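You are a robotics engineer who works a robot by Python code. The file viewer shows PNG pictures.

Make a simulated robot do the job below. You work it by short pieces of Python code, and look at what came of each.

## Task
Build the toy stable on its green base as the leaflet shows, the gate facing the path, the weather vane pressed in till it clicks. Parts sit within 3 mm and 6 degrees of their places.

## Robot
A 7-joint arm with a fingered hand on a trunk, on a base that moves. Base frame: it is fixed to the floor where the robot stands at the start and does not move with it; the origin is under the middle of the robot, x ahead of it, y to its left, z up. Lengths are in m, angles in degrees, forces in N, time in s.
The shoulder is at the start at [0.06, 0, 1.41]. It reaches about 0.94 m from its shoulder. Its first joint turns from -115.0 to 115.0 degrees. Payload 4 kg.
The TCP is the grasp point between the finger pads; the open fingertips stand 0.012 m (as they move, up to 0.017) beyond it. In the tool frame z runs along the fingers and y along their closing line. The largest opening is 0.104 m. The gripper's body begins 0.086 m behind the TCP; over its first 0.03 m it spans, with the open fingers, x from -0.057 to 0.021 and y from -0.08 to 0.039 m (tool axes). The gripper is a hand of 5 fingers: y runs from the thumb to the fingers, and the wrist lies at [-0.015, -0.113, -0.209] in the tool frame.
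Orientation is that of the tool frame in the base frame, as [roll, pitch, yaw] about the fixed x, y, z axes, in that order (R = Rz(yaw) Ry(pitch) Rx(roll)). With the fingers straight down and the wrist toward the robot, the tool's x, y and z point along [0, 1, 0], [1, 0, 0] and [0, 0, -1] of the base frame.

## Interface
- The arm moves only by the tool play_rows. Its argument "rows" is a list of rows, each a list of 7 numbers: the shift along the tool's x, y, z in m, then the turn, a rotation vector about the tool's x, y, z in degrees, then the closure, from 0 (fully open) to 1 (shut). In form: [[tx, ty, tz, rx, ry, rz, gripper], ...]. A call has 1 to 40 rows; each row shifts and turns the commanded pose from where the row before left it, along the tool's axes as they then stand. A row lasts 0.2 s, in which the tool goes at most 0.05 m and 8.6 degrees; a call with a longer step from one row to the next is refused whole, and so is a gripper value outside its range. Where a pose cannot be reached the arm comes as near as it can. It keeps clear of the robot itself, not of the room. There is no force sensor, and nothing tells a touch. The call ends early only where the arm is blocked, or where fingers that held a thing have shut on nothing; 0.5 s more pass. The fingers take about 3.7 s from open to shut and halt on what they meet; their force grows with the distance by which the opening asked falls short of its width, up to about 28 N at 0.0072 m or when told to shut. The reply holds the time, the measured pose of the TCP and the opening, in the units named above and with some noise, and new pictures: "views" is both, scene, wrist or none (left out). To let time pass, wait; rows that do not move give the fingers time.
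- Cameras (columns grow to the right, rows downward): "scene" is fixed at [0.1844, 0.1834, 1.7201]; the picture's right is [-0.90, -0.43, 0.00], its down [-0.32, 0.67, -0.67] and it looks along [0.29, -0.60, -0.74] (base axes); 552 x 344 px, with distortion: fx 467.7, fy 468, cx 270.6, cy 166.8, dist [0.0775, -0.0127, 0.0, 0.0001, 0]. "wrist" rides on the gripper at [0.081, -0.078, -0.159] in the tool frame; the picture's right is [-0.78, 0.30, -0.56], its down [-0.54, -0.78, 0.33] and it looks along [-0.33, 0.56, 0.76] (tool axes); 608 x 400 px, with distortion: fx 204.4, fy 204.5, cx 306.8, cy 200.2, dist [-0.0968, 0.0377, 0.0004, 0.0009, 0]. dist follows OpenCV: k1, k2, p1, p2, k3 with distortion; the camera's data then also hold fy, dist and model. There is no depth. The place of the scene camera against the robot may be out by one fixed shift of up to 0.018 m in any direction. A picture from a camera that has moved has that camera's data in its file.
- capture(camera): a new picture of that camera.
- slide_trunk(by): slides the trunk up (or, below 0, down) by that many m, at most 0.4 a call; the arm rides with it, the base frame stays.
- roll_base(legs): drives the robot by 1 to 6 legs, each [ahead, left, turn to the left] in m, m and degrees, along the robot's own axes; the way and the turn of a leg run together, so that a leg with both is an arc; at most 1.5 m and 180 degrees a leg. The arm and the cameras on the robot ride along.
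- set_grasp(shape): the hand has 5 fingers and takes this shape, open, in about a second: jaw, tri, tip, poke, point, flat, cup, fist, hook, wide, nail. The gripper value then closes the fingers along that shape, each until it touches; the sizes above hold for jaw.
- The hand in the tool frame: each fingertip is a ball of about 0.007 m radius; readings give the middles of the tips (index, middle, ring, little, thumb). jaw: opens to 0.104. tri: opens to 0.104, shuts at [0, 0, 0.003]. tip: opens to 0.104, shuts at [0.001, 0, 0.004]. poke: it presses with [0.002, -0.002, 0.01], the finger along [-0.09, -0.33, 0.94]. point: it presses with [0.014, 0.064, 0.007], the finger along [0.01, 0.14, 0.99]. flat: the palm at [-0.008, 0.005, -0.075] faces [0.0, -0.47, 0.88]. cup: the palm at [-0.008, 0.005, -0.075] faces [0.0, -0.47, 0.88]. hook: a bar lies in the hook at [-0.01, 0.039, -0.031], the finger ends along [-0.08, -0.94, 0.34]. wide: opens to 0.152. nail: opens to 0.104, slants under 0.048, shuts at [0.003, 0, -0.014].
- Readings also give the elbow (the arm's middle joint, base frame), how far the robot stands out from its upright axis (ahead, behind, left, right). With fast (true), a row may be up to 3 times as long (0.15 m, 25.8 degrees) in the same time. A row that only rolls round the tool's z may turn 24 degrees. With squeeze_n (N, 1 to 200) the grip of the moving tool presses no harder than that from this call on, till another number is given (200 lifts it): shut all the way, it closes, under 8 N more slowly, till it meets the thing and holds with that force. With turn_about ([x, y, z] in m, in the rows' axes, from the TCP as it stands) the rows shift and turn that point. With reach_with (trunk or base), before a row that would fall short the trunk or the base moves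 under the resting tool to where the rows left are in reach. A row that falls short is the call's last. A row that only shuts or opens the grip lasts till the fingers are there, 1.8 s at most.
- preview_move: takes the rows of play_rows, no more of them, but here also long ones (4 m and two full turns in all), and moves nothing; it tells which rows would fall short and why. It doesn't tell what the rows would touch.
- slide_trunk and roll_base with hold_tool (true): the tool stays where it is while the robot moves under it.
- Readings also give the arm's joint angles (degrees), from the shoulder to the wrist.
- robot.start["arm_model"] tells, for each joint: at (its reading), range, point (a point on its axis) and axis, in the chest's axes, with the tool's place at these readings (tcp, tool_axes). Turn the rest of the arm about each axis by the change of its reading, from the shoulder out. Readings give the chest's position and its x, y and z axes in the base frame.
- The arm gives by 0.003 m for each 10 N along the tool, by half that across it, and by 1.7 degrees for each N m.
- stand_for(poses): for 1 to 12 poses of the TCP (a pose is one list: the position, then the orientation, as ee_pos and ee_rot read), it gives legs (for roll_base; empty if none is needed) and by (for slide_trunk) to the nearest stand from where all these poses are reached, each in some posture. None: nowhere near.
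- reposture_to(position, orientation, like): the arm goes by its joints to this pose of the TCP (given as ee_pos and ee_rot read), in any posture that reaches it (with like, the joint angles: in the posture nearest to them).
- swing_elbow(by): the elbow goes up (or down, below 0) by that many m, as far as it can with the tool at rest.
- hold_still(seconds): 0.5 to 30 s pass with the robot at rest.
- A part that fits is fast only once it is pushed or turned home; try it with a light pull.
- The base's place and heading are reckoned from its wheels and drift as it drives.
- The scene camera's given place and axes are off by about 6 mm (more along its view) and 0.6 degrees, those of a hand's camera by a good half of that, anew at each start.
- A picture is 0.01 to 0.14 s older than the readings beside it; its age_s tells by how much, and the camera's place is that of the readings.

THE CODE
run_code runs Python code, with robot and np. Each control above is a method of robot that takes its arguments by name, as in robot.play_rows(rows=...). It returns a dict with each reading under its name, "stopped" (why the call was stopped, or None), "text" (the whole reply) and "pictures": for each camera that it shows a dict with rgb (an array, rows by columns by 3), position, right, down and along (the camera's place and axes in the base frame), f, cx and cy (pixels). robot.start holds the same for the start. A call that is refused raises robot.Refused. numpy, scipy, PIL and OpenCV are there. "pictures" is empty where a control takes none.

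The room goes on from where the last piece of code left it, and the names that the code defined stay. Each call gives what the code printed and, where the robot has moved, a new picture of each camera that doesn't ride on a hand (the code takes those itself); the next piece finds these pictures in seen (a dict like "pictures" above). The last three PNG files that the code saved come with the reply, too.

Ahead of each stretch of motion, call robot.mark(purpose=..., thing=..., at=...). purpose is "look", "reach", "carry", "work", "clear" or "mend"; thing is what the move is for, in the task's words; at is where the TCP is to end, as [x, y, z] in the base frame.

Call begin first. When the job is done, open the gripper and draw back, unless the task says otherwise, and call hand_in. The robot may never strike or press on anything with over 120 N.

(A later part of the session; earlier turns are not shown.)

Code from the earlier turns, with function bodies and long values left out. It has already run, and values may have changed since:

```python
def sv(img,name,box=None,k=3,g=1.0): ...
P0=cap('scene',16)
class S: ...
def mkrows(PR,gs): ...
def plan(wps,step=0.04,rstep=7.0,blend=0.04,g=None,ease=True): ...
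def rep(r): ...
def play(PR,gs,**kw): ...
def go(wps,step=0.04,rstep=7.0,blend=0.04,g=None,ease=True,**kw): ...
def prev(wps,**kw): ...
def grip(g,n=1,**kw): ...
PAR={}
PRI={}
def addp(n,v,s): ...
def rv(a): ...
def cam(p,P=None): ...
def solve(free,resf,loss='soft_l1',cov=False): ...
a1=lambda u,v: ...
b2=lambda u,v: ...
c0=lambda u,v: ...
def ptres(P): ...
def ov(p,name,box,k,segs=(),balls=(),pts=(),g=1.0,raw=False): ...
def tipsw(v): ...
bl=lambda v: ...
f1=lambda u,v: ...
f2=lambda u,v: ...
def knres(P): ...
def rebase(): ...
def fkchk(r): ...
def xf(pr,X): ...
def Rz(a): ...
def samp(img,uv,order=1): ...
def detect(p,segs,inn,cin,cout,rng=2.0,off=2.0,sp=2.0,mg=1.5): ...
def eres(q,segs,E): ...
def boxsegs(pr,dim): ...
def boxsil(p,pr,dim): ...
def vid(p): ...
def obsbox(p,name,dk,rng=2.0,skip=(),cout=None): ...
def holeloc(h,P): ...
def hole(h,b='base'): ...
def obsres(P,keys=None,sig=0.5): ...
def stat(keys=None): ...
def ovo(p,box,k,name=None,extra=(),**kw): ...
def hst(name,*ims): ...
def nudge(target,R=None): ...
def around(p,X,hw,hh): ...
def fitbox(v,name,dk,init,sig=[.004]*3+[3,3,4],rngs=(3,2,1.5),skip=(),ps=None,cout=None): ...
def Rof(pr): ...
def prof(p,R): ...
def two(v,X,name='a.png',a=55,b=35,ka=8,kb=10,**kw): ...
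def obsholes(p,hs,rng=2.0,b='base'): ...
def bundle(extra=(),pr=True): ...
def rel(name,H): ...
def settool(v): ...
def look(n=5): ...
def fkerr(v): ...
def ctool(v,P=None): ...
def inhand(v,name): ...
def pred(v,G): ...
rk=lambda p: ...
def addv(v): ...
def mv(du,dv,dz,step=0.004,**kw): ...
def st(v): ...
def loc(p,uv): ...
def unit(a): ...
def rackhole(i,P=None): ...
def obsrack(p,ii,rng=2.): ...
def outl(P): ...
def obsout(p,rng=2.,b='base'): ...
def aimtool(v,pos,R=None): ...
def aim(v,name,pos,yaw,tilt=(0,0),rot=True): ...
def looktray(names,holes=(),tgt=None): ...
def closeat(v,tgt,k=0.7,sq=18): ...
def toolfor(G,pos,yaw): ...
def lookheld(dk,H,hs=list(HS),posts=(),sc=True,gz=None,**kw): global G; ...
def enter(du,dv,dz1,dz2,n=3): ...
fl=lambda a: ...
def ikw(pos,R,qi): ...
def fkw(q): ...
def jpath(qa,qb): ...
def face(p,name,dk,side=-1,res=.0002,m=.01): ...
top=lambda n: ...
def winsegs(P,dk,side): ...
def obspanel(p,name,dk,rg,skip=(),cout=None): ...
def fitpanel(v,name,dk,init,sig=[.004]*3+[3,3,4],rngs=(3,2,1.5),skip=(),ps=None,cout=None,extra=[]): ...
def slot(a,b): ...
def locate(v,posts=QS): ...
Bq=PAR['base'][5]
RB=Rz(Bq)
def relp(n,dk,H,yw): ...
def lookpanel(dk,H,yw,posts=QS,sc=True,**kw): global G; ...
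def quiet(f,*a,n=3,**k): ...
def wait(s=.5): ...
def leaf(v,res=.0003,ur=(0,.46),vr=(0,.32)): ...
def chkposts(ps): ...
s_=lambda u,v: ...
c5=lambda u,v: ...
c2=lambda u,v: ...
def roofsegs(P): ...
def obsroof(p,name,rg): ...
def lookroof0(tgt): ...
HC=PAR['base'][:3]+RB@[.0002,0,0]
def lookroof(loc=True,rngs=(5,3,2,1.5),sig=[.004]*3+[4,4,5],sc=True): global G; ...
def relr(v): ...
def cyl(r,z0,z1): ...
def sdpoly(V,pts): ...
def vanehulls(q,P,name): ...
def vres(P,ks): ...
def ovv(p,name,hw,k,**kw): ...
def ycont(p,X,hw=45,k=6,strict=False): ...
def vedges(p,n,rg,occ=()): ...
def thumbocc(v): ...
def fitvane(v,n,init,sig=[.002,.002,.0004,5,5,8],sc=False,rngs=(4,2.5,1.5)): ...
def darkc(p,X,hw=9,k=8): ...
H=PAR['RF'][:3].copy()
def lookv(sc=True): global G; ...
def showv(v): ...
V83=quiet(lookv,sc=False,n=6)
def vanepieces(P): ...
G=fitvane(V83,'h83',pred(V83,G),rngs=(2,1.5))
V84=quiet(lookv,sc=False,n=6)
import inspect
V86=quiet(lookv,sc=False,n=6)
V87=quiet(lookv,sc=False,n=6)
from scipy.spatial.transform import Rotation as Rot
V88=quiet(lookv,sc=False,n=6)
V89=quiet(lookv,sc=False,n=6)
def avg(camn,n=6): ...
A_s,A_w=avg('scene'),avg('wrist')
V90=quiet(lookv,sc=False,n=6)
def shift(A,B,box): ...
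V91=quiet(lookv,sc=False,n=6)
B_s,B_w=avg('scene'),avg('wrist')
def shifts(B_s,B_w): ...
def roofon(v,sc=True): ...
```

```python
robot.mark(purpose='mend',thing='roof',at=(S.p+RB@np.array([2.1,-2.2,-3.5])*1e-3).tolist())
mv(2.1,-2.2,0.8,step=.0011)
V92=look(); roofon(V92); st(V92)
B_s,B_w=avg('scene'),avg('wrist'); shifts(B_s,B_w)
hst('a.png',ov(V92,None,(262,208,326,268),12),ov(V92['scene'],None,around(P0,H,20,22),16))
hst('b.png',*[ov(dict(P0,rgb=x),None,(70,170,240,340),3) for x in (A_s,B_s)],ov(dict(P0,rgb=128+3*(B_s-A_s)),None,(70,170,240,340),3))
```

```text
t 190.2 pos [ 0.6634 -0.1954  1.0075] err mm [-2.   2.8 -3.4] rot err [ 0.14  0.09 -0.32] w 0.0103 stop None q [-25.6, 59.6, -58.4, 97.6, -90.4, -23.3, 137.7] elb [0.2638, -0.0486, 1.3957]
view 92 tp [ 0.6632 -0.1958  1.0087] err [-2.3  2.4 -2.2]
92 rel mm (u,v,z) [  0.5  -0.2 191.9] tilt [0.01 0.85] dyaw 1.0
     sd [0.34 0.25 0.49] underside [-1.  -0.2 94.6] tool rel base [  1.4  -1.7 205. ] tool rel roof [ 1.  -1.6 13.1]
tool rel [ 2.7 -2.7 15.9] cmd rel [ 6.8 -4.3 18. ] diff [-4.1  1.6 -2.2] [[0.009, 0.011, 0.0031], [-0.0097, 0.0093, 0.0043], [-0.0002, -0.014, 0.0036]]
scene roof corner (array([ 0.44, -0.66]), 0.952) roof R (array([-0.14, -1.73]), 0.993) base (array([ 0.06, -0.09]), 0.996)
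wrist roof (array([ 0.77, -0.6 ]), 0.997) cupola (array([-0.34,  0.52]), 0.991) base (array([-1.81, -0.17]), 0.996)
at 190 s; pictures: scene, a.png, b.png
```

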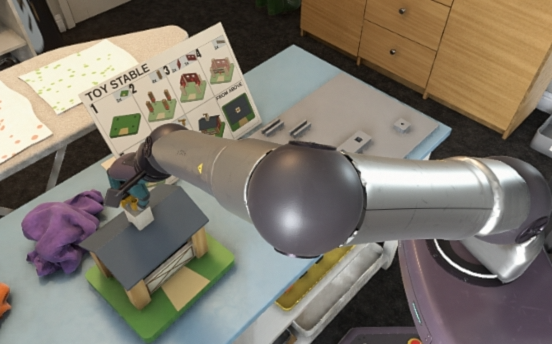

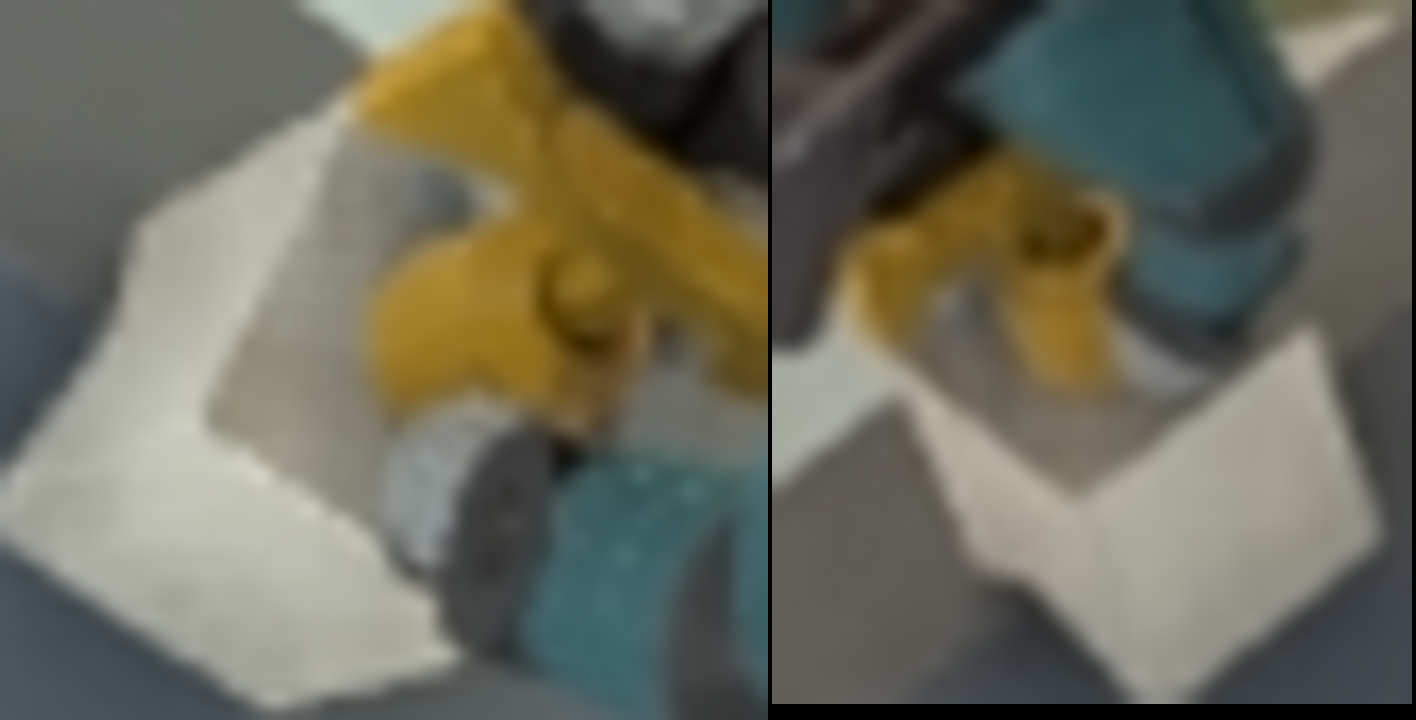

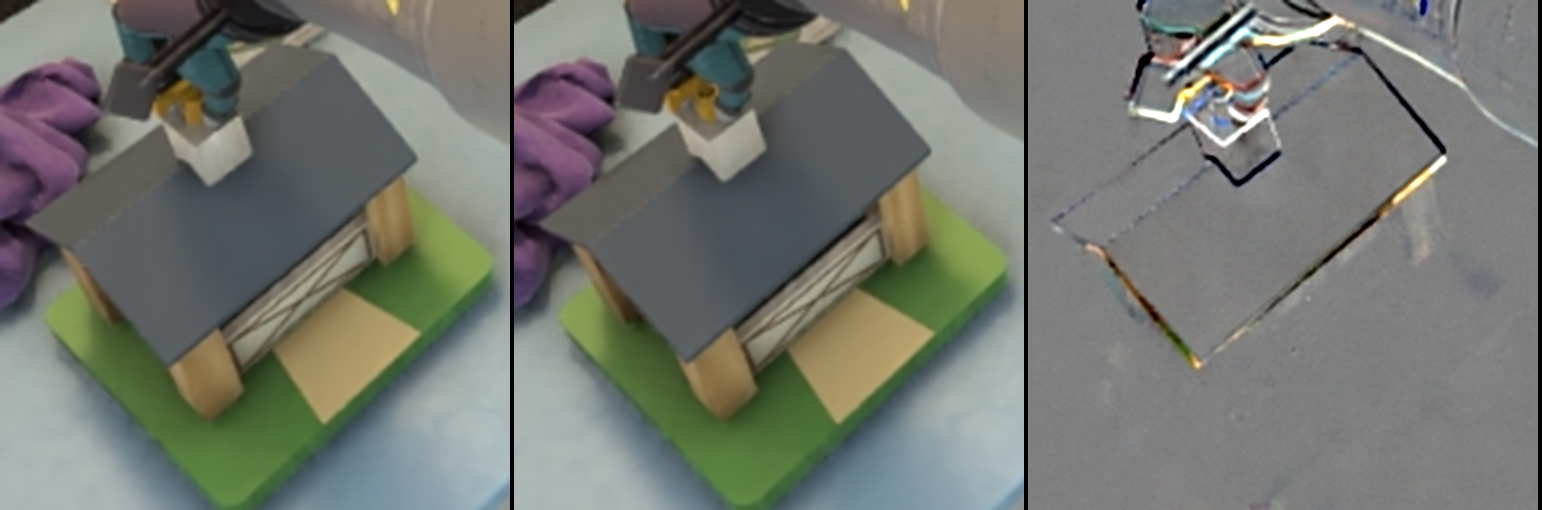

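```python
Rn=Rot.from_euler('z',-0.6,degrees=True).as_matrix()@S.R
go([(S.p+RB@np.array([-0.3,0,-5.0])*1e-3,Rn)],step=.0013,ease=False)
V93=look(); roofon(V93); st(V93)
B_s,B_w=avg('scene'),avg('wrist'); shifts(B_s,B_w)
G=fitvane(V93,'h93',pred(V93,G)); rel('h93',PAR['r93'][:3])
hst('a.png',ov(V93,None,(262,208,326,268),12),ov(V93['scene'],None,around(P0,H,20,22),16))
hst('b.png',*[ov(dict(P0,rgb=x),None,(70,170,240,340),3) for x in (A_s,B_s)],ov(dict(P0,rgb=128+3*(B_s-A_s)),None,(70,170,240,340),3))
```

```text
t 191.5 pos [ 0.6612 -0.1964  1.0065] err mm [-3.9  1.7  0.6] rot err [ 0.23 -0.02 -0.22] w 0.011 stop None q [-25.6, 60.0, -58.2, 97.5, -90.2, -23.0, 138.1] elb [0.265, -0.046, 1.3949]
view 93 tp [ 0.6627 -0.1957  1.0057] err [-2.4  2.4 -0.2]
93 rel mm (u,v,z) [ -0.8  -0.6 189.9] tilt [-0.24 -0.36] dyaw 0.48
     sd [0.34 0.25 0.47] underside [-0.2 -1.  92.6] tool rel base [  0.7  -2.2 202.3] tool rel roof [ 1.5 -1.6 12.4]
tool rel [ 1.9 -3.1 13.1] cmd rel [ 6.5 -4.3 13. ] diff [-4.6  1.2  0.1] [[0.009, 0.011, 0.0031], [-0.0092, 0.0082, 0.0041], [-0.0003, -0.0142, 0.0029]]
scene roof corner (array([ 0.6 , -0.31]), 0.955) roof R (array([ 0.33, -0.7 ]), 0.989) base (array([ 0.21, -0.17]), 0.996)
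wrist roof (array([ 1.2 , -1.43]), 0.997) cupola (array([-0.04,  0.48]), 0.982) base (array([-0.92, -0.13]), 0.997)
h93 [  0.6614  -0.1954   0.9942   0.2964   0.0106 -15.4141] [0.0002 0.0002 0.0004 0.2581 0.3625 0.3181] 0.2566819190560057
G [ 0.0003 -0.0002  0.0119] [ 0.0257  2.616  -4.999 ] [[0.009, 0.011, 0.0031], [-0.0092, 0.0082, 0.0041], [-0.0003, -0.0142, 0.0029]]
rel mm (u,v,z) [ 1.7 -1.2  0.6] tilt [0.28 0.09] dyaw 0.98
at 192 s; pictures: scene, a.png, b.png
```

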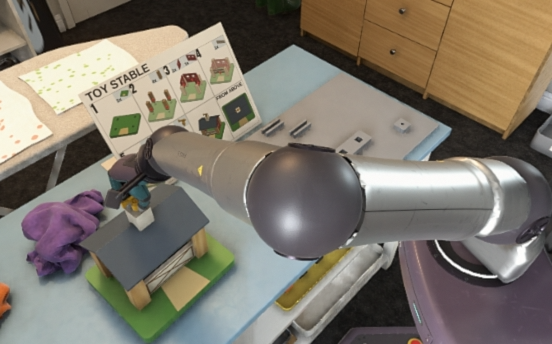

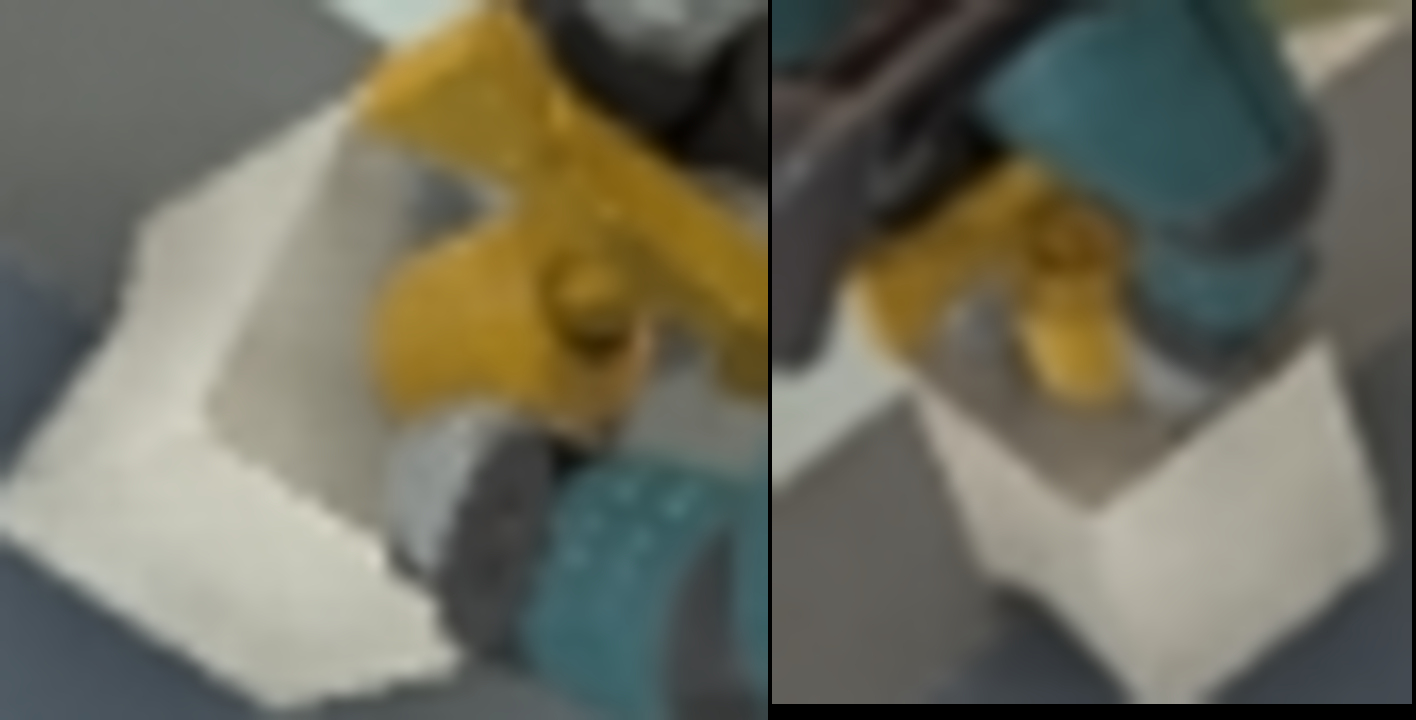

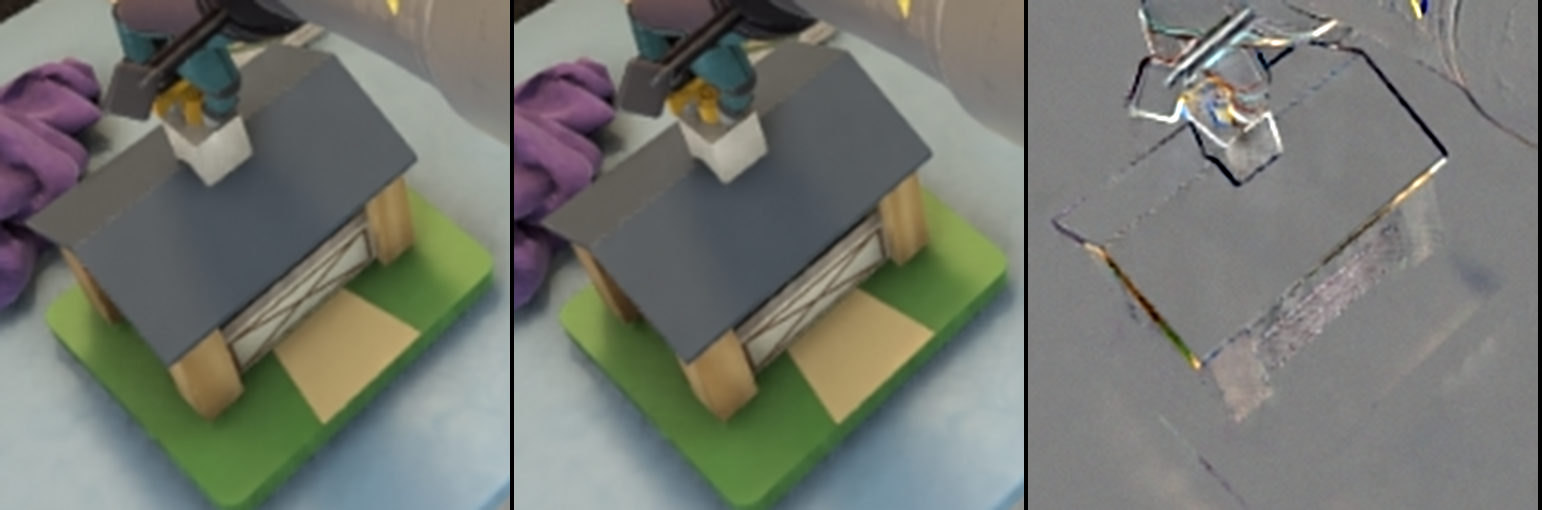

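```python
for v in S.views[-30:]:
    t=v['tips']; 
    if t[0,1]-t[4,1]>0.03: print(v['id'],t[[0,1,4]].tolist())
p1=S.p+[0,0,.075]; p2=S.p+RB@np.array([-.12,-.06,.12])
print(p2)
prev([(p1,None),(p2,None)])
```

```text
70 [[0.009, 0.038, 0.0042], [-0.0072, 0.0389, 0.0036], [-0.0002, -0.0388, 0.0025]]
71 [[0.0081, 0.0344, 0.0039], [-0.0079, 0.0348, 0.0035], [-0.0011, -0.0332, 0.0029]]
72 [[0.0086, 0.0205, 0.0037], [-0.0076, 0.0205, 0.0043], [-0.0009, -0.0248, 0.0028]]
73 [[0.0086, 0.0205, 0.0037], [-0.0076, 0.0205, 0.0043], [0.0002, -0.0257, 0.0029]]
74 [[0.0086, 0.0205, 0.0037], [-0.0076, 0.0205, 0.0043], [0.0002, -0.0257, 0.0029]]
75 [[0.0086, 0.0205, 0.0037], [-0.0076, 0.0205, 0.0043], [0.0002, -0.0257, 0.0029]]
76 [[0.0086, 0.0205, 0.0037], [-0.0076, 0.0205, 0.0043], [0.0002, -0.0257, 0.0036]]
77 [[0.0078, 0.0296, 0.0046], [-0.0098, 0.0313, 0.0035], [-0.0003, -0.0311, 0.0037]]
78 [[0.0079, 0.0246, 0.0045], [-0.0095, 0.0244, 0.0035], [-0.0002, -0.0249, 0.0036]]
79 [[0.0081, 0.0236, 0.0042], [-0.0091, 0.022, 0.0037], [-0.0003, -0.0232, 0.003]]
[ 0.5331 -0.2218  1.1259]
every row is in reach
fingertips at the last pose, as now bent (base frame): [[0.542, -0.214, 1.121], [0.536, -0.231, 1.12], [0.518, -0.244, 1.188], [0.515, -0.256, 1.193], [0.516, -0.218, 1.121]]
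at 192 s; pictures: scene
```

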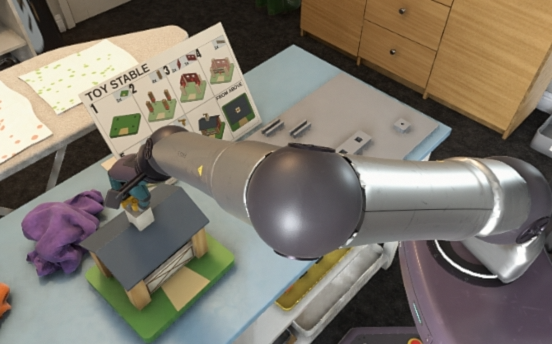

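```python
p1=S.p+[0,0,.085]; p2=S.p+RB@np.array([-.17,-.06,.095])
prev([(p1,None),(p2,None)],blend=.025)
robot.mark(purpose='clear',thing='weather vane',at=p2.tolist())
pu=S.p+[0,0,.0017]
play([(pu,S.R),(pu,S.R)],[1.0,0.5])
print(S.r['fingertips'])
if S.r['fingertips'][0][1]>0.025 and S.r['fingertips'][4][1]<-0.025:
    PR,gs=plan([(p1,None),(p2,None)],step=.03,blend=.025)
    gs=list(np.linspace(.5,0,len(PR)+1)[1:])
    play(PR,gs)
V94=look()
sv(V94,'a.png',k=2); sv(V94['scene'],'b.png',(60,160,250,344),k=5)
```

```text
every row is in reach
fingertips at the last pose, as now bent (base frame): [[0.494, -0.199, 1.096], [0.488, -0.217, 1.095], [0.47, -0.23, 1.163], [0.467, -0.242, 1.168], [0.468, -0.204, 1.096]]
t 193.3 pos [ 0.6637 -0.1961  1.0053] err mm [-1.4  2.  -2.3] rot err [ 0.15  0.09 -0.22] w 0.052 stop None q [-25.5, 60.0, -58.2, 97.6, -90.1, -23.1, 137.9] elb [0.2652, -0.0479, 1.3946]
[[0.0087, 0.0335, 0.0037], [-0.0091, 0.0333, 0.004], [-0.025, -0.0066, -0.0558], [-0.0364, -0.008, -0.0616], [0.0003, -0.0344, 0.0032]]
t 196.5 pos [ 0.4821 -0.2044  1.0983] err mm [-3.   3.3 -2.6] rot err [ 0.24  0.07 -0.22] w 0.1039 stop None q [-62.2, 37.1, -84.4, 130.0, -104.7, -19.3, 141.6] elb [0.0855, -0.077, 1.4995]
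view 94 tp [ 0.4823 -0.2037  1.0986] err [-2.8  4.  -2.3]
at 196 s; pictures: scene, a.png, b.png
```

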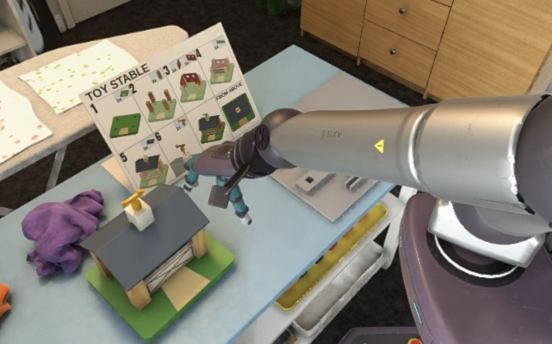

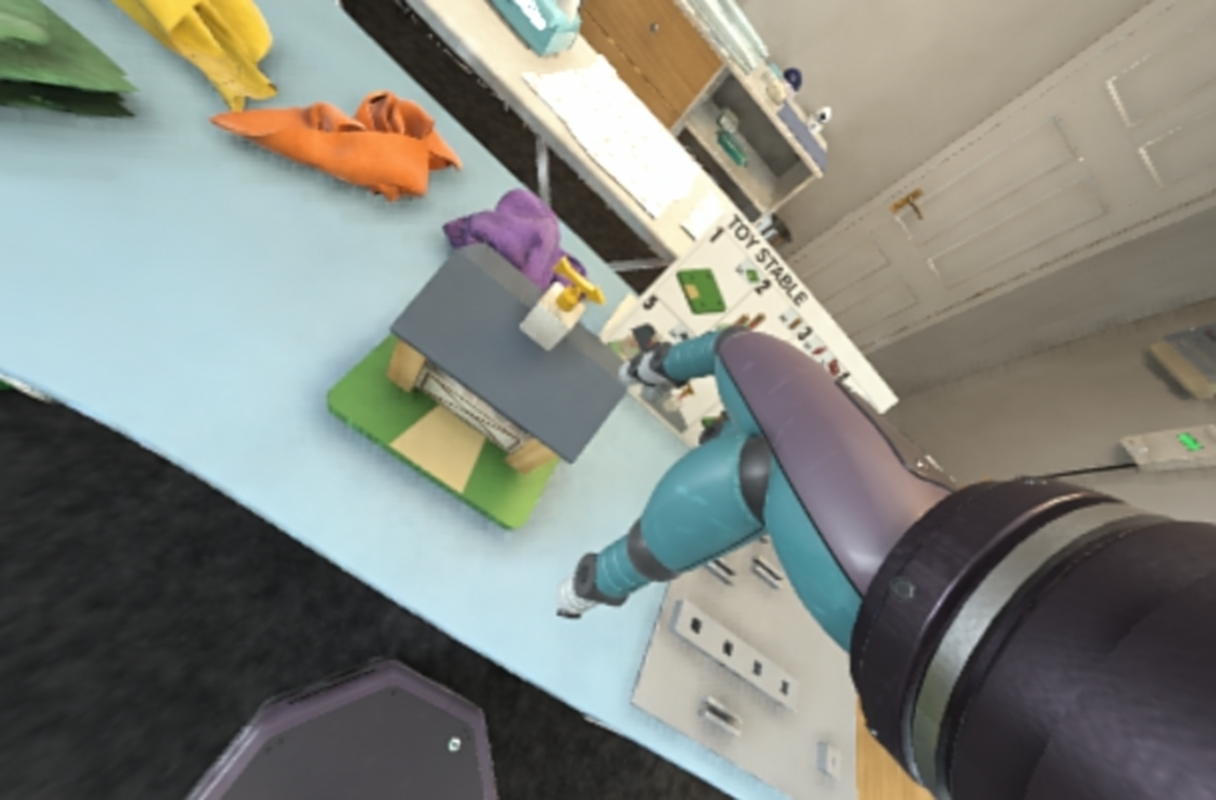

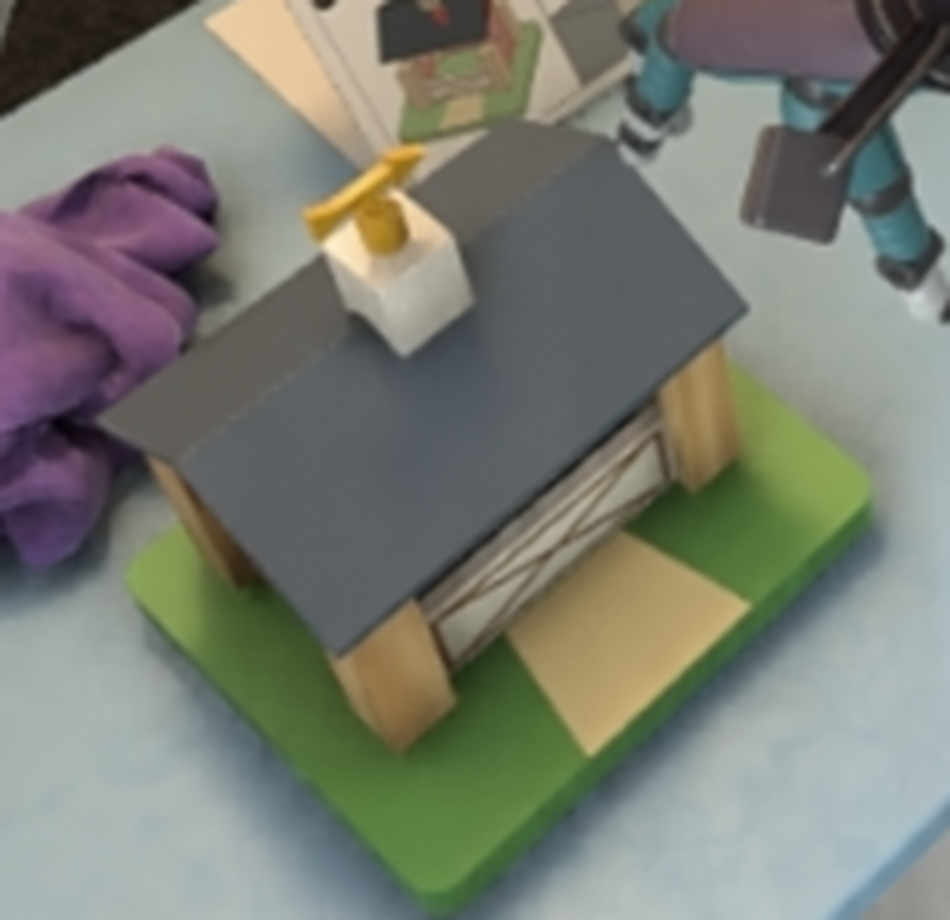

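```python
PRI['v94']=(PRI['v94'][0],np.array([.002]*3+[.2]*3))
roofon(V94)
init=np.r_[PAR['r94'][:3],0,0,Bq]
_t=thumbocc; thumbocc=lambda v:()
fitvane(V94,'h94',init,sig=[.002,.002,.002,1.5,1.5,8],sc=True); thumbocc=_t
rel('h94',PAR['r94'][:3]); rel('h94',HC)
B_s=avg('scene',8); 
print('base',shift(A_s,B_s,(125,318,170,342)),shift(A_s,B_s,(212,240,242,280)))
hst('a.png',ovv(V94,'h94',28,12),ovv(V94['scene'],'h94',24,14))
hst('b.png',ov(P0,None,(0,0,552,344),1.4),ov(dict(P0,rgb=B_s),None,(0,0,552,344),1.4))
sv(B_s,'c.png',(70,15,275,200),k=6)
```

```text
94 rel mm (u,v,z) [ -1.6  -0.4 190.4] tilt [-0.3  -0.02] dyaw 0.26
     sd [0.44 0.32 0.63] underside [-1.6 -0.9 93.1] tool rel base [-170.4  -61.5  295.7] tool rel roof [-168.8  -61.1  105.2]
h94 [  0.6602  -0.1942   0.9963   0.6427   0.1471 -15.0174] [0.0004 0.0002 0.0004 0.4238 0.6175 0.5508] 0.17091196372634845
G [0.0421 0.1706 0.1106] [ 0.4255  2.7347 -4.7033] [[0.0091, 0.0583, 0.0027], [-0.0082, 0.0593, 0.0035], [0.0009, -0.0587, 0.0019]]
rel mm (u,v,z) [ 1.  -0.6  2.1] tilt [0.58 0.32] dyaw 1.38
rel mm (u,v,z) [ -0.6  -0.9 192.6] tilt [0.58 0.32] dyaw 1.38
base (array([-0.14, -0.22]), 0.962) (array([ 0.17, -0.18]), 0.998)
at 196 s; pictures: a.png, b.png, c.png
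```

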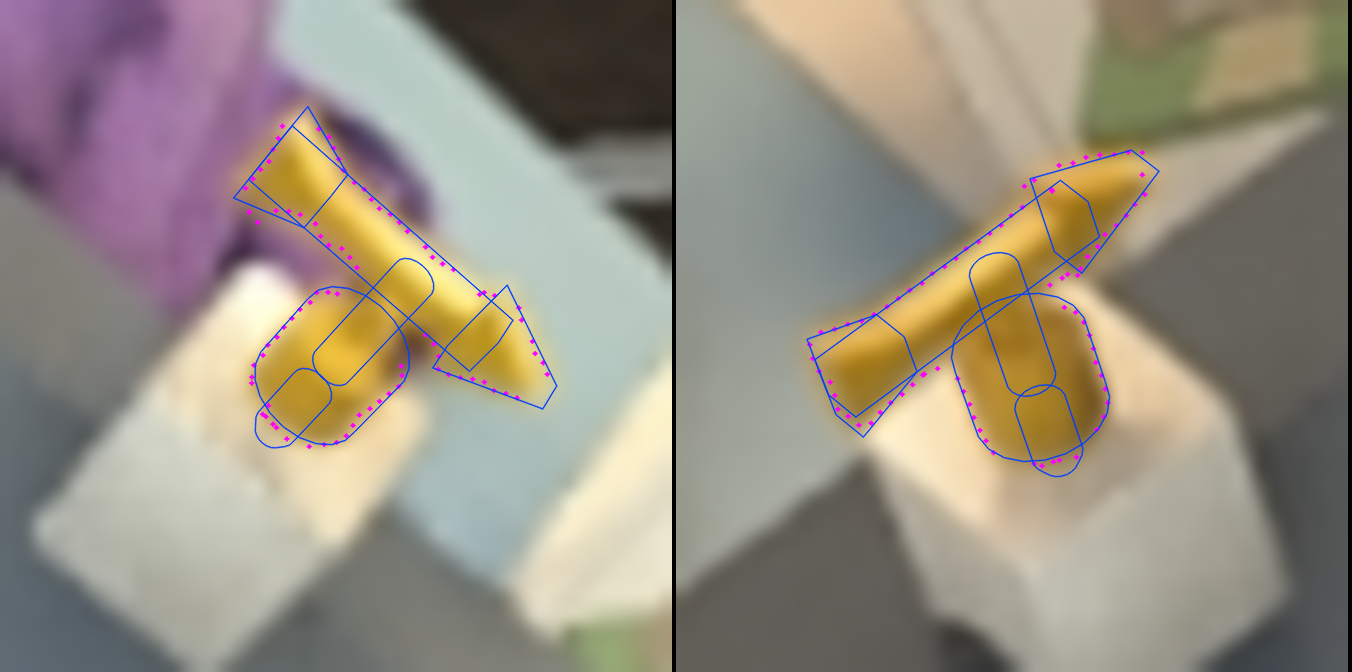

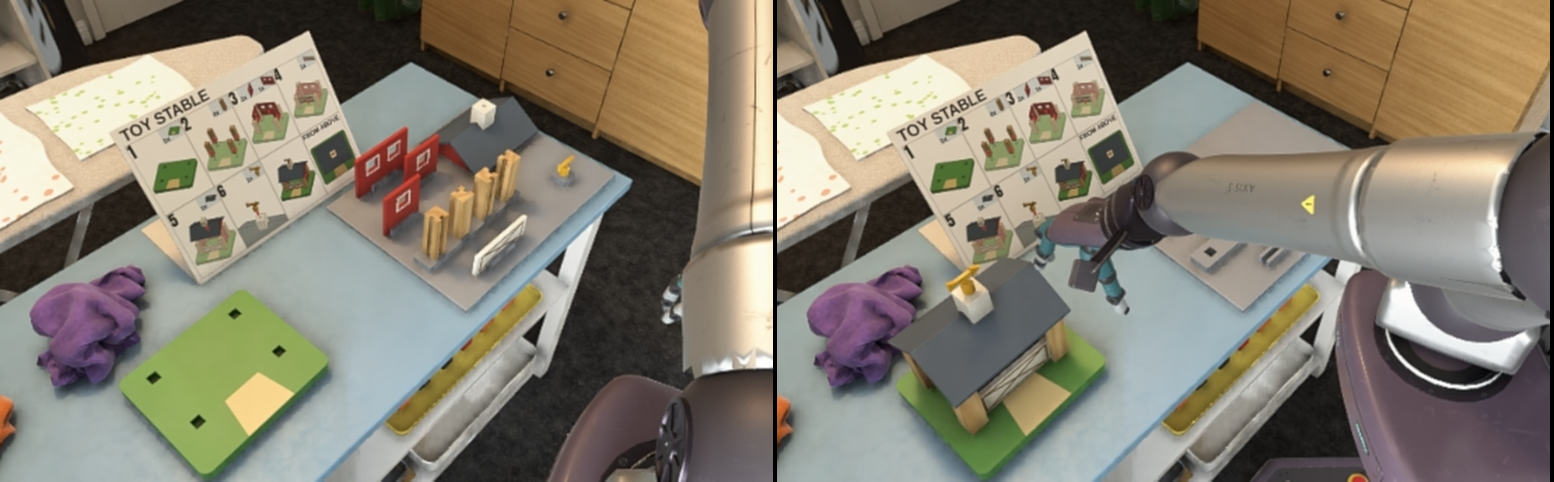

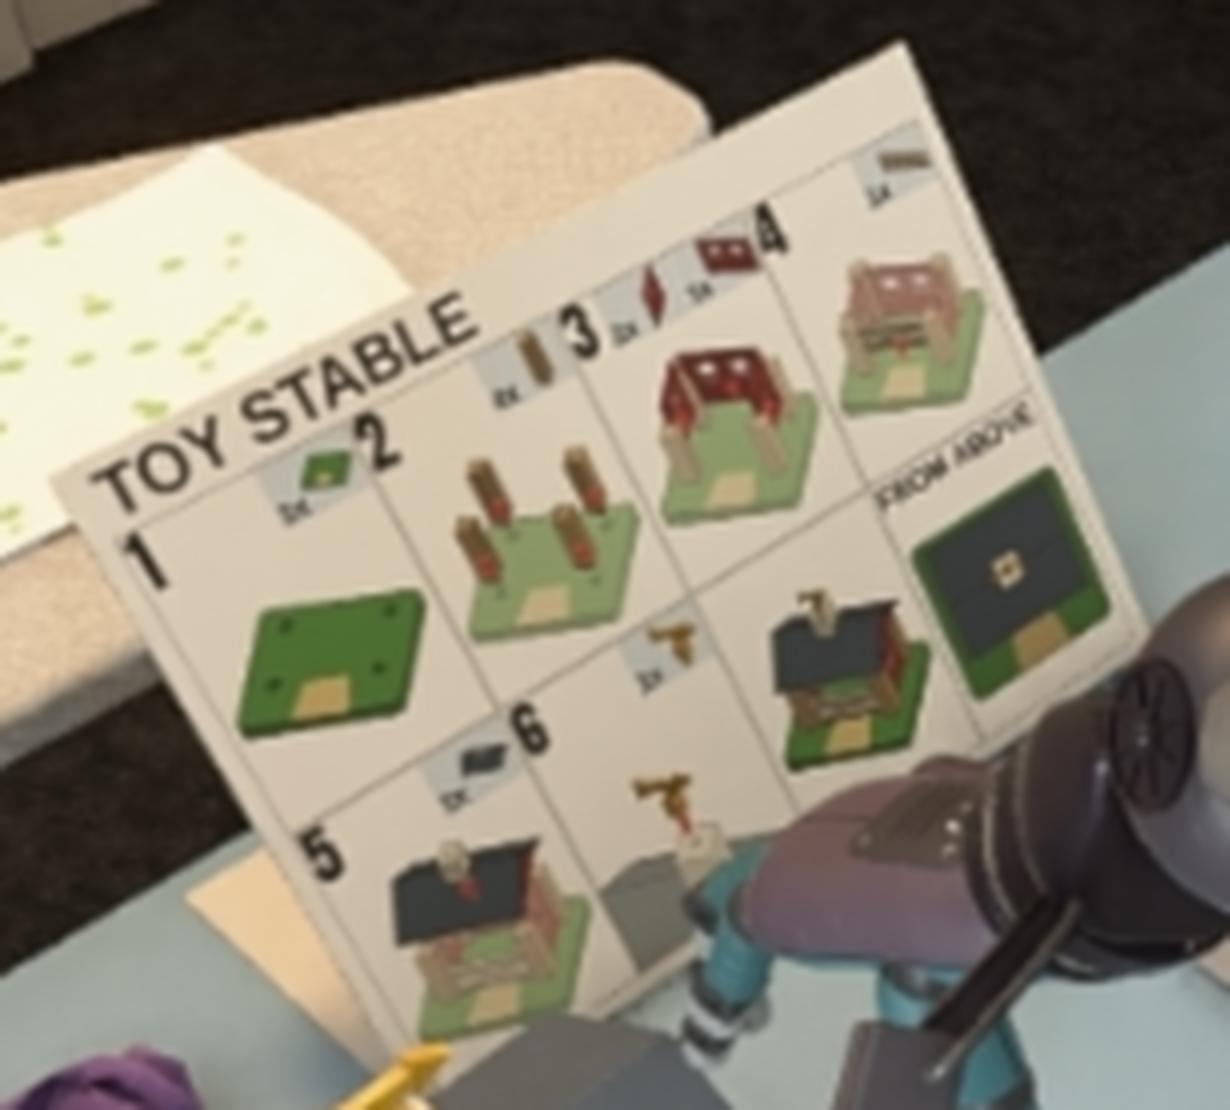

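```python
print(PAR.get('dvane'))
_vp2=vanepieces
vanepieces=lambda P:[x for x in _vp2(P) if np.min(np.array(x)[:,2])>-0.004]
print(len(_vp2(PAR)),len(vanepieces(PAR)))
_t=thumbocc; thumbocc=lambda v:()
fitvane(V94,'h94',init,sig=[.002,.002,.002,1,1,8],sc=True)
rel('h94',PAR['r94'][:3])
thumbocc=_t
hst('a.png',ovv(V94,'h94',28,12),ovv(V94['scene'],'h94',24,14))
bx=around(P0,H,16,20)
hst('b.png',*[ov(x,None,bx,15,pts=[(137,216),(130,214)]) for x in (V87['scene'],V93['scene'],V94['scene'])])
```

```text
[0.009  0.014  0.0032 0.0298 0.0037 0.0029 0.0257 0.008  0.0159 0.0102 0.0077 0.0252]
6 5
h94 [  0.6597  -0.1937   0.9962   1.7653   1.104  -13.8746] [0.0004 0.0002 0.0004 0.44   0.5209 0.6024] 0.1421999594042195
G [0.0425 0.1701 0.1106] [ 1.3499  3.901  -3.5805] [[0.0091, 0.0583, 0.0027], [-0.0082, 0.0593, 0.0035], [0.0009, -0.0587, 0.0019]]
rel mm (u,v,z) [ 0.4 -0.2  2. ] tilt [1.38 1.56] dyaw 2.52
at 196 s; pictures: a.png, b.png
```

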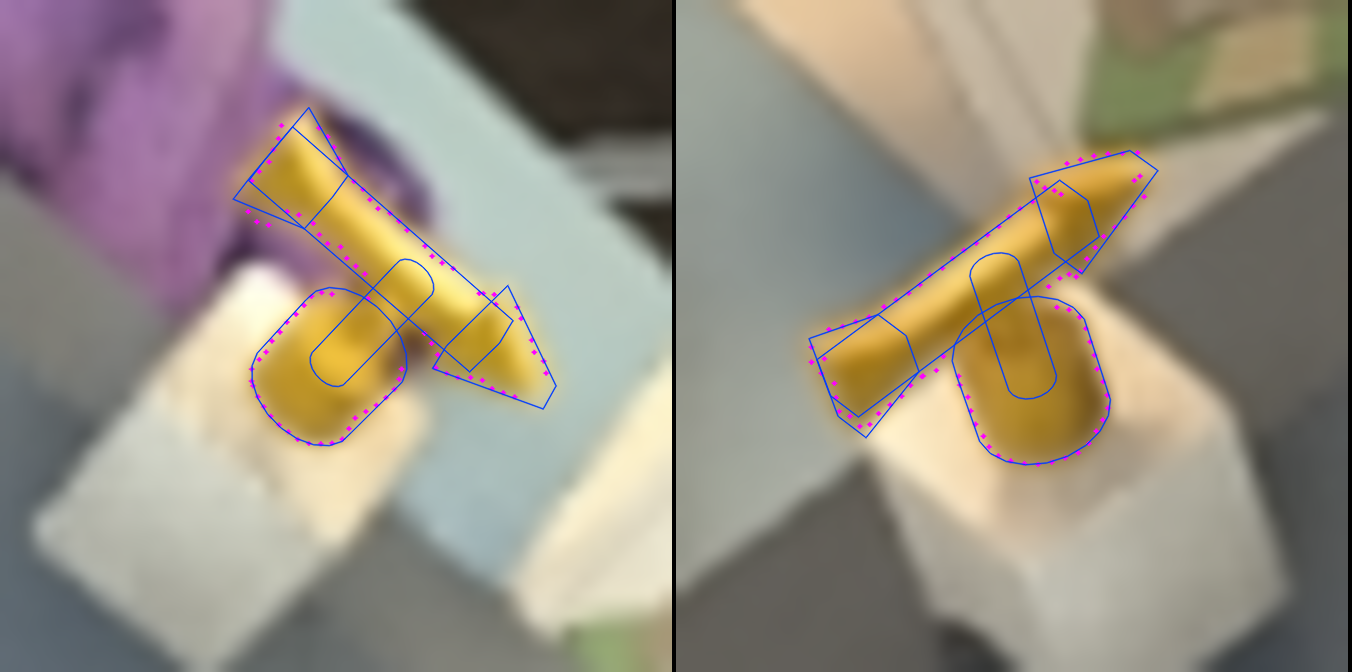

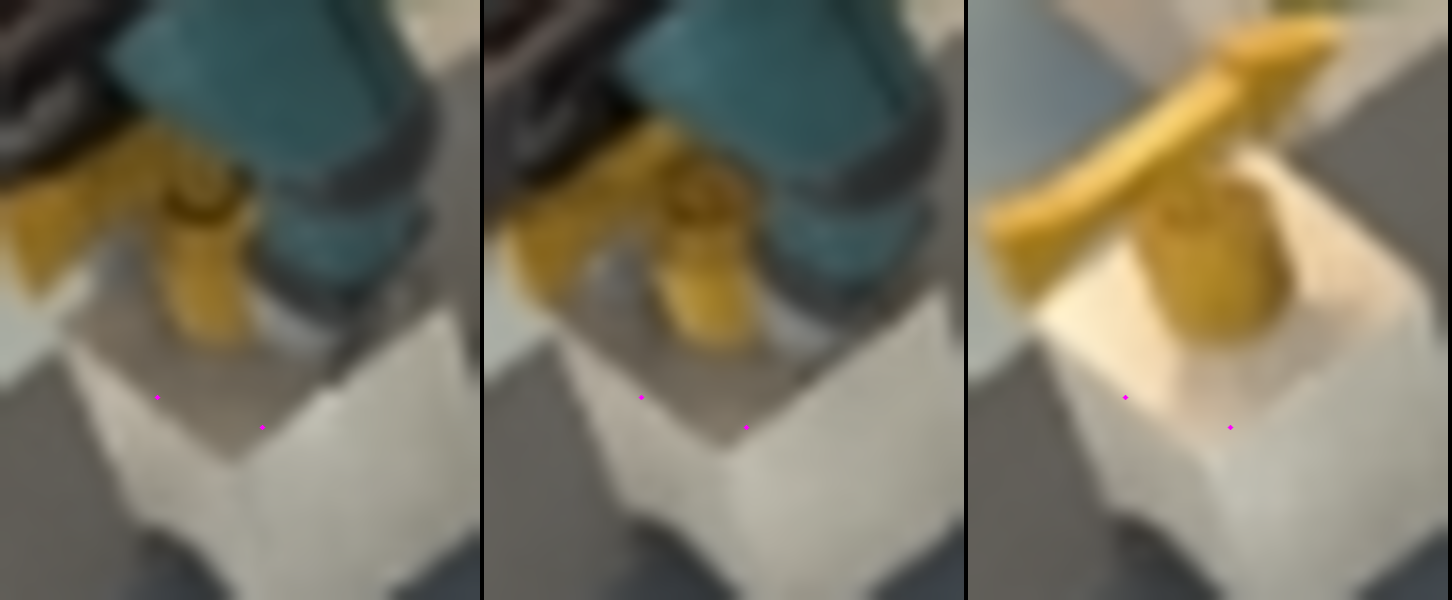

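```python
for v in S.views[80:83]: roofon(v)
ims=[]
for v in S.views[80:84]:
    r='r%d'%v['id']; c=PAR['droof'][4]
    sq=xf(PAR[r],np.array([[c,c,0],[c,-c,0],[-c,-c,0],[-c,c,0]])); cc=xf(PAR[r],cyl(.0038,0,0)[:20])
    segs=[(sq[i],sq[(i+1)%4]) for i in range(4)]+[(cc[i],cc[(i+1)%20]) for i in range(20)]
    ims.append(ov(v,None,around(v,PAR[r][:3],26,28),9,segs=segs))
hst('a.png',*ims[:3])
ims=[]
for v in (V86,V87,V88,V89,V90,V92,V93,V94):
    r='r%d'%v['id']; n='c%d'%v['id']
    if v is V94: thumbocc=lambda v:()
    quiet(fitvane,v,n,np.r_[PAR[r][:3]+[0,0,.002],PAR[r][3:]],sig=[.0001,.0001,.01,.2,.2,8],n=0+1)
    thumbocc=_t
    rel(n,PAR[r][:3])
    sq=xf(PAR[r],np.array([[c,c,0],[c,-c,0],[-c,-c,0],[-c,c,0]])); cc=xf(PAR[r],cyl(.009,0,0)[:20])
    segs=[(sq[i],sq[(i+1)%4]) for i in range(4)]+[(cc[i],cc[(i+1)%20]) for i in range(20)]
    ims.append(ov(v,None,around(v,PAR[r][:3],26,28),9,segs=segs))
hst('b.png',ims[1],ims[3],ims[6])
```

```text
80 rel mm (u,v,z) [ -3.6   1.9 193. ] tilt [-0.07  0.1 ] dyaw -0.28
     sd [0.62 0.41 0.99] underside [-3.7  1.7 95.7] tool rel base [-175.7 -745.3   14.2] tool rel roof [-172.1 -747.1 -178.7]
81 rel mm (u,v,z) [ -3.6   1.8 192.9] tilt [-0.06  0.08] dyaw -0.26
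     sd [0.63 0.41 1.  ] underside [-3.7  1.7 95.6] tool rel base [-177.6 -744.9   44.3] tool rel roof [-174.1 -746.7 -148.6]
82 rel mm (u,v,z) [ -2.1   1.3 190.4] tilt [-0.06 -0.16] dyaw -0.2
     sd [0.35 0.26 0.5 ] underside [-1.8  1.2 93.1] tool rel base [ -3.2   2.5 229.6] tool rel roof [-1.1  1.2 39.2]
G [ 0.0012 -0.0018  0.0099] [ 0.1026  2.1683 -4.1725] [[0.0086, 0.0121, 0.0025], [-0.0088, 0.0095, 0.0036], [0.0, -0.0144, 0.0029]]
rel mm (u,v,z) [-0.1 -0.2  8.6] tilt [ 0.29 -0.38] dyaw 0.45
G [ 0.0016 -0.0016  0.0094] [-0.2566  2.681  -6.8374] [[0.0083, 0.0113, 0.0028], [-0.0085, 0.0084, 0.004], [0.0, -0.0141, 0.0025]]
rel mm (u,v,z) [0.1 0.1 6.3] tilt [0.05 0.03] dyaw -2.28
G [ 0.0016 -0.0016  0.0093] [-0.1747  2.3942 -7.2655] [[0.0083, 0.0113, 0.0028], [-0.0085, 0.0084, 0.004], [0.0016, -0.0145, 0.0021]]
rel mm (u,v,z) [-0.  -0.1  3.2] tilt [ 0.24 -0.23] dyaw -0.8
G [ 0.0018 -0.0015  0.0094] [-0.2438  2.5541 -7.0706] [[0.0083, 0.0113, 0.0028], [-0.008, 0.0097, 0.0036], [0.0016, -0.0145, 0.0021]]
rel mm (u,v,z) [-0.  -0.1  3. ] tilt [ 0.24 -0.15] dyaw -0.7
G [ 0.0016 -0.0014  0.0099] [-0.1781  2.333  -6.6186] [[0.0083, 0.0113, 0.0028], [-0.008, 0.0097, 0.0036], [0.0016, -0.0145, 0.0021]]
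rel mm (u,v,z) [-0.  -0.1  2.9] tilt [ 0.13 -0.19] dyaw -0.16
G [ 0.0015 -0.0013  0.0106] [ 0.0559  3.314  -5.3022] [[0.009, 0.011, 0.0031], [-0.0097, 0.0093, 0.0043], [-0.0002, -0.014, 0.0036]]
rel mm (u,v,z) [-0.  -0.1  2.5] tilt [0.33 0.88] dyaw 1.24
G [ 0.0017 -0.0017  0.0091] [-0.1721  2.3055 -4.8967] [[0.009, 0.011, 0.0031], [-0.0092, 0.0082, 0.0041], [-0.0003, -0.0142, 0.0029]]
rel mm (u,v,z) [-0.  -0.   3.2] tilt [ 0.1  -0.23] dyaw 1.08
G [0.0427 0.1697 0.1098] [-0.3243  2.5071 -7.6778] [[0.0091, 0.0583, 0.0027], [-0.0082, 0.0593, 0.0035], [0.0009, -0.0587, 0.0019]]
rel mm (u,v,z) [ 0.  -0.2  2.8] tilt [-0.09  0.06] dyaw -1.61
at 196 s; pictures: a.png, b.png
```

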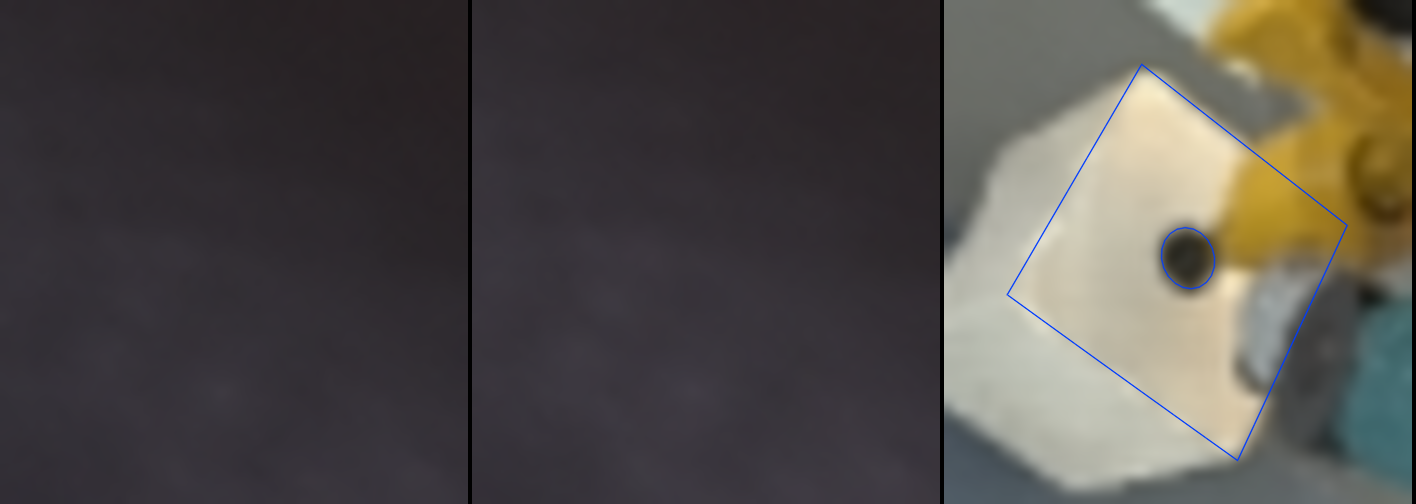

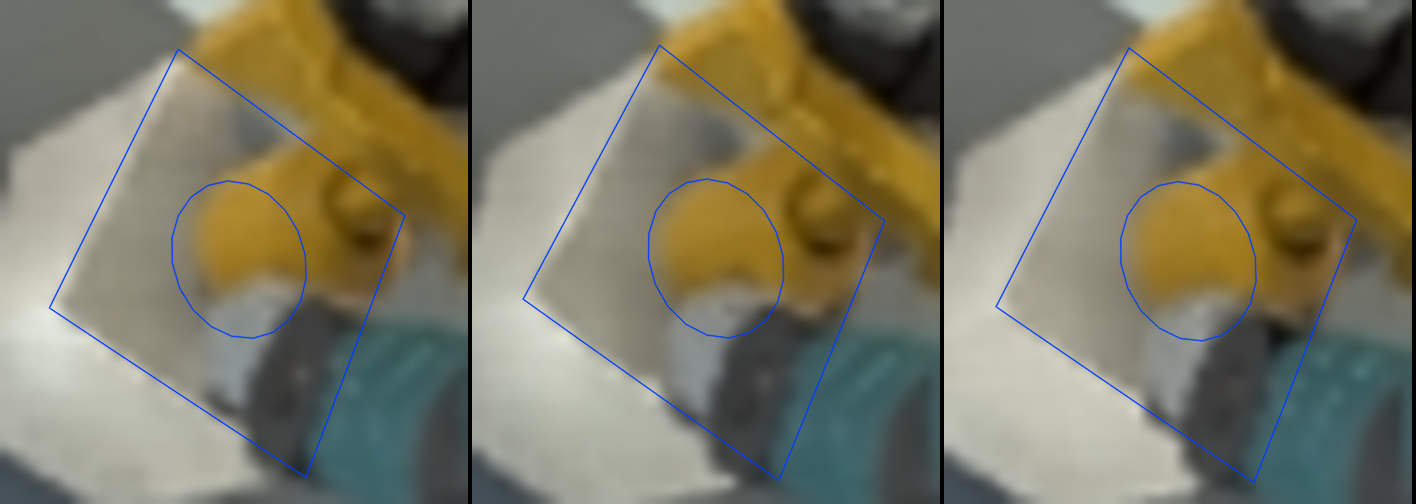

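```python
print([j['range'] for j in robot.start['arm_model']['joints']] if 'joints' in robot.start['arm_model'] else robot.start['arm_model'])
HH=np.r_[(PAR['r93'][:2]+PAR['r94'][:2])/2,PAR['r93'][2]]
TOP=HH+[0,0,.003+.0335]
df=unit(np.array([-.09,-.33,.94])); d0=S.R@df; ax=np.cross(d0,[0,0,-1.]); ang=np.arcsin(np.linalg.norm(ax)); print(np.degrees(ang),RB.T@unit(ax))
ballT=np.array([.002,-.002,.01])-.007*df
for fr in (0,.5,.8,1):
    Rp=Rot.from_rotvec(unit(ax)*ang*fr).as_matrix()@S.R
    pc=TOP+[0,0,.007]-Rp@ballT
    print(fr,pc,ikw(pc,Rp,np.array([-25.5, 60.0, -58.2, 97.6, -90.1, -23.1, 137.9])))
prev([(pc+[0,0,.05],Rp),(pc+[0,0,-.012],None)])
```

```text
{'at': [80.84, 79.08, -42.52, 89.79, -93.24, -79.59, 14.64], 'range': [[-112.0, 112.0], [-18.0, 155.0], [-147.0, 147.0], [2.0, 152.0], [-164.0, 164.0], [-115.0, 115.0], [-172.0, 172.0]], 'point': [[0.0463, 0.0017, -0.1008], [0.0452, 0.0019, -0.0008], [0.0614, -0.0999, 0.0194], [0.0993, -0.3373, 0.0665], [0.0279, -0.3653, -0.0152], [-0.1236, -0.4248, -0.1888], [-0.0804, -0.4249, -0.2438]], 'axis': [[0.0105, -0.0013, -0.9999], [0.9872, 0.1592, 0.0101], [0.1543, -0.9691, 0.1924], [0.7549, -0.01, -0.6557], [-0.6368, -0.2499, -0.7294], [-0.199, 0.9672, -0.1576], [0.6176, -0.0011, -0.7865]], 'slides': [False, False, False, False, False, False, False], 'tcp': [-0.006, -0.4101, -0.3957], 'tool_axes': [[-0.0003, 1.0, -0.0016], [0.9998, 0.0003, 0.0199], [0.0199, -0.0016, -0.9998]]}
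17.462221908811852 [ 0.3991 -0.9169  0.    ]
0 [ 0.6588 -0.1961  1.0405] (array([-27.7311,  57.8273, -62.6646,  98.7216, -96.5133, -26.8419, 142.6877]), np.float64(3.680791053687187e-08))
0.5 [ 0.6583 -0.1961  1.0403] (array([-32.6549,  62.4586, -67.0941, 105.2007, -65.9995, -26.6533, 120.107 ]), np.float64(1.4198601690827014e-07))
0.8 [ 0.6581 -0.1962  1.0401] (array([-37.0329,  71.3357, -73.7125, 108.5192, -51.1847, -33.054 , 115.9826]), np.float64(1.6604446757745174e-07))
1 [ 0.6579 -0.1962  1.04  ] (array([-39.1262,  76.8567, -76.592 , 110.4704, -43.0876, -36.3302, 114.893 ]), np.float64(1.7430071127412467e-07))
every row is in reach
fingertips at the last pose, as now bent (base frame): [[0.712, -0.197, 1.044], [0.709, -0.213, 1.041], [0.625, -0.22, 1.073], [0.62, -0.231, 1.078], [0.601, -0.184, 1.005]]
at 196 s; pictures: scene
```

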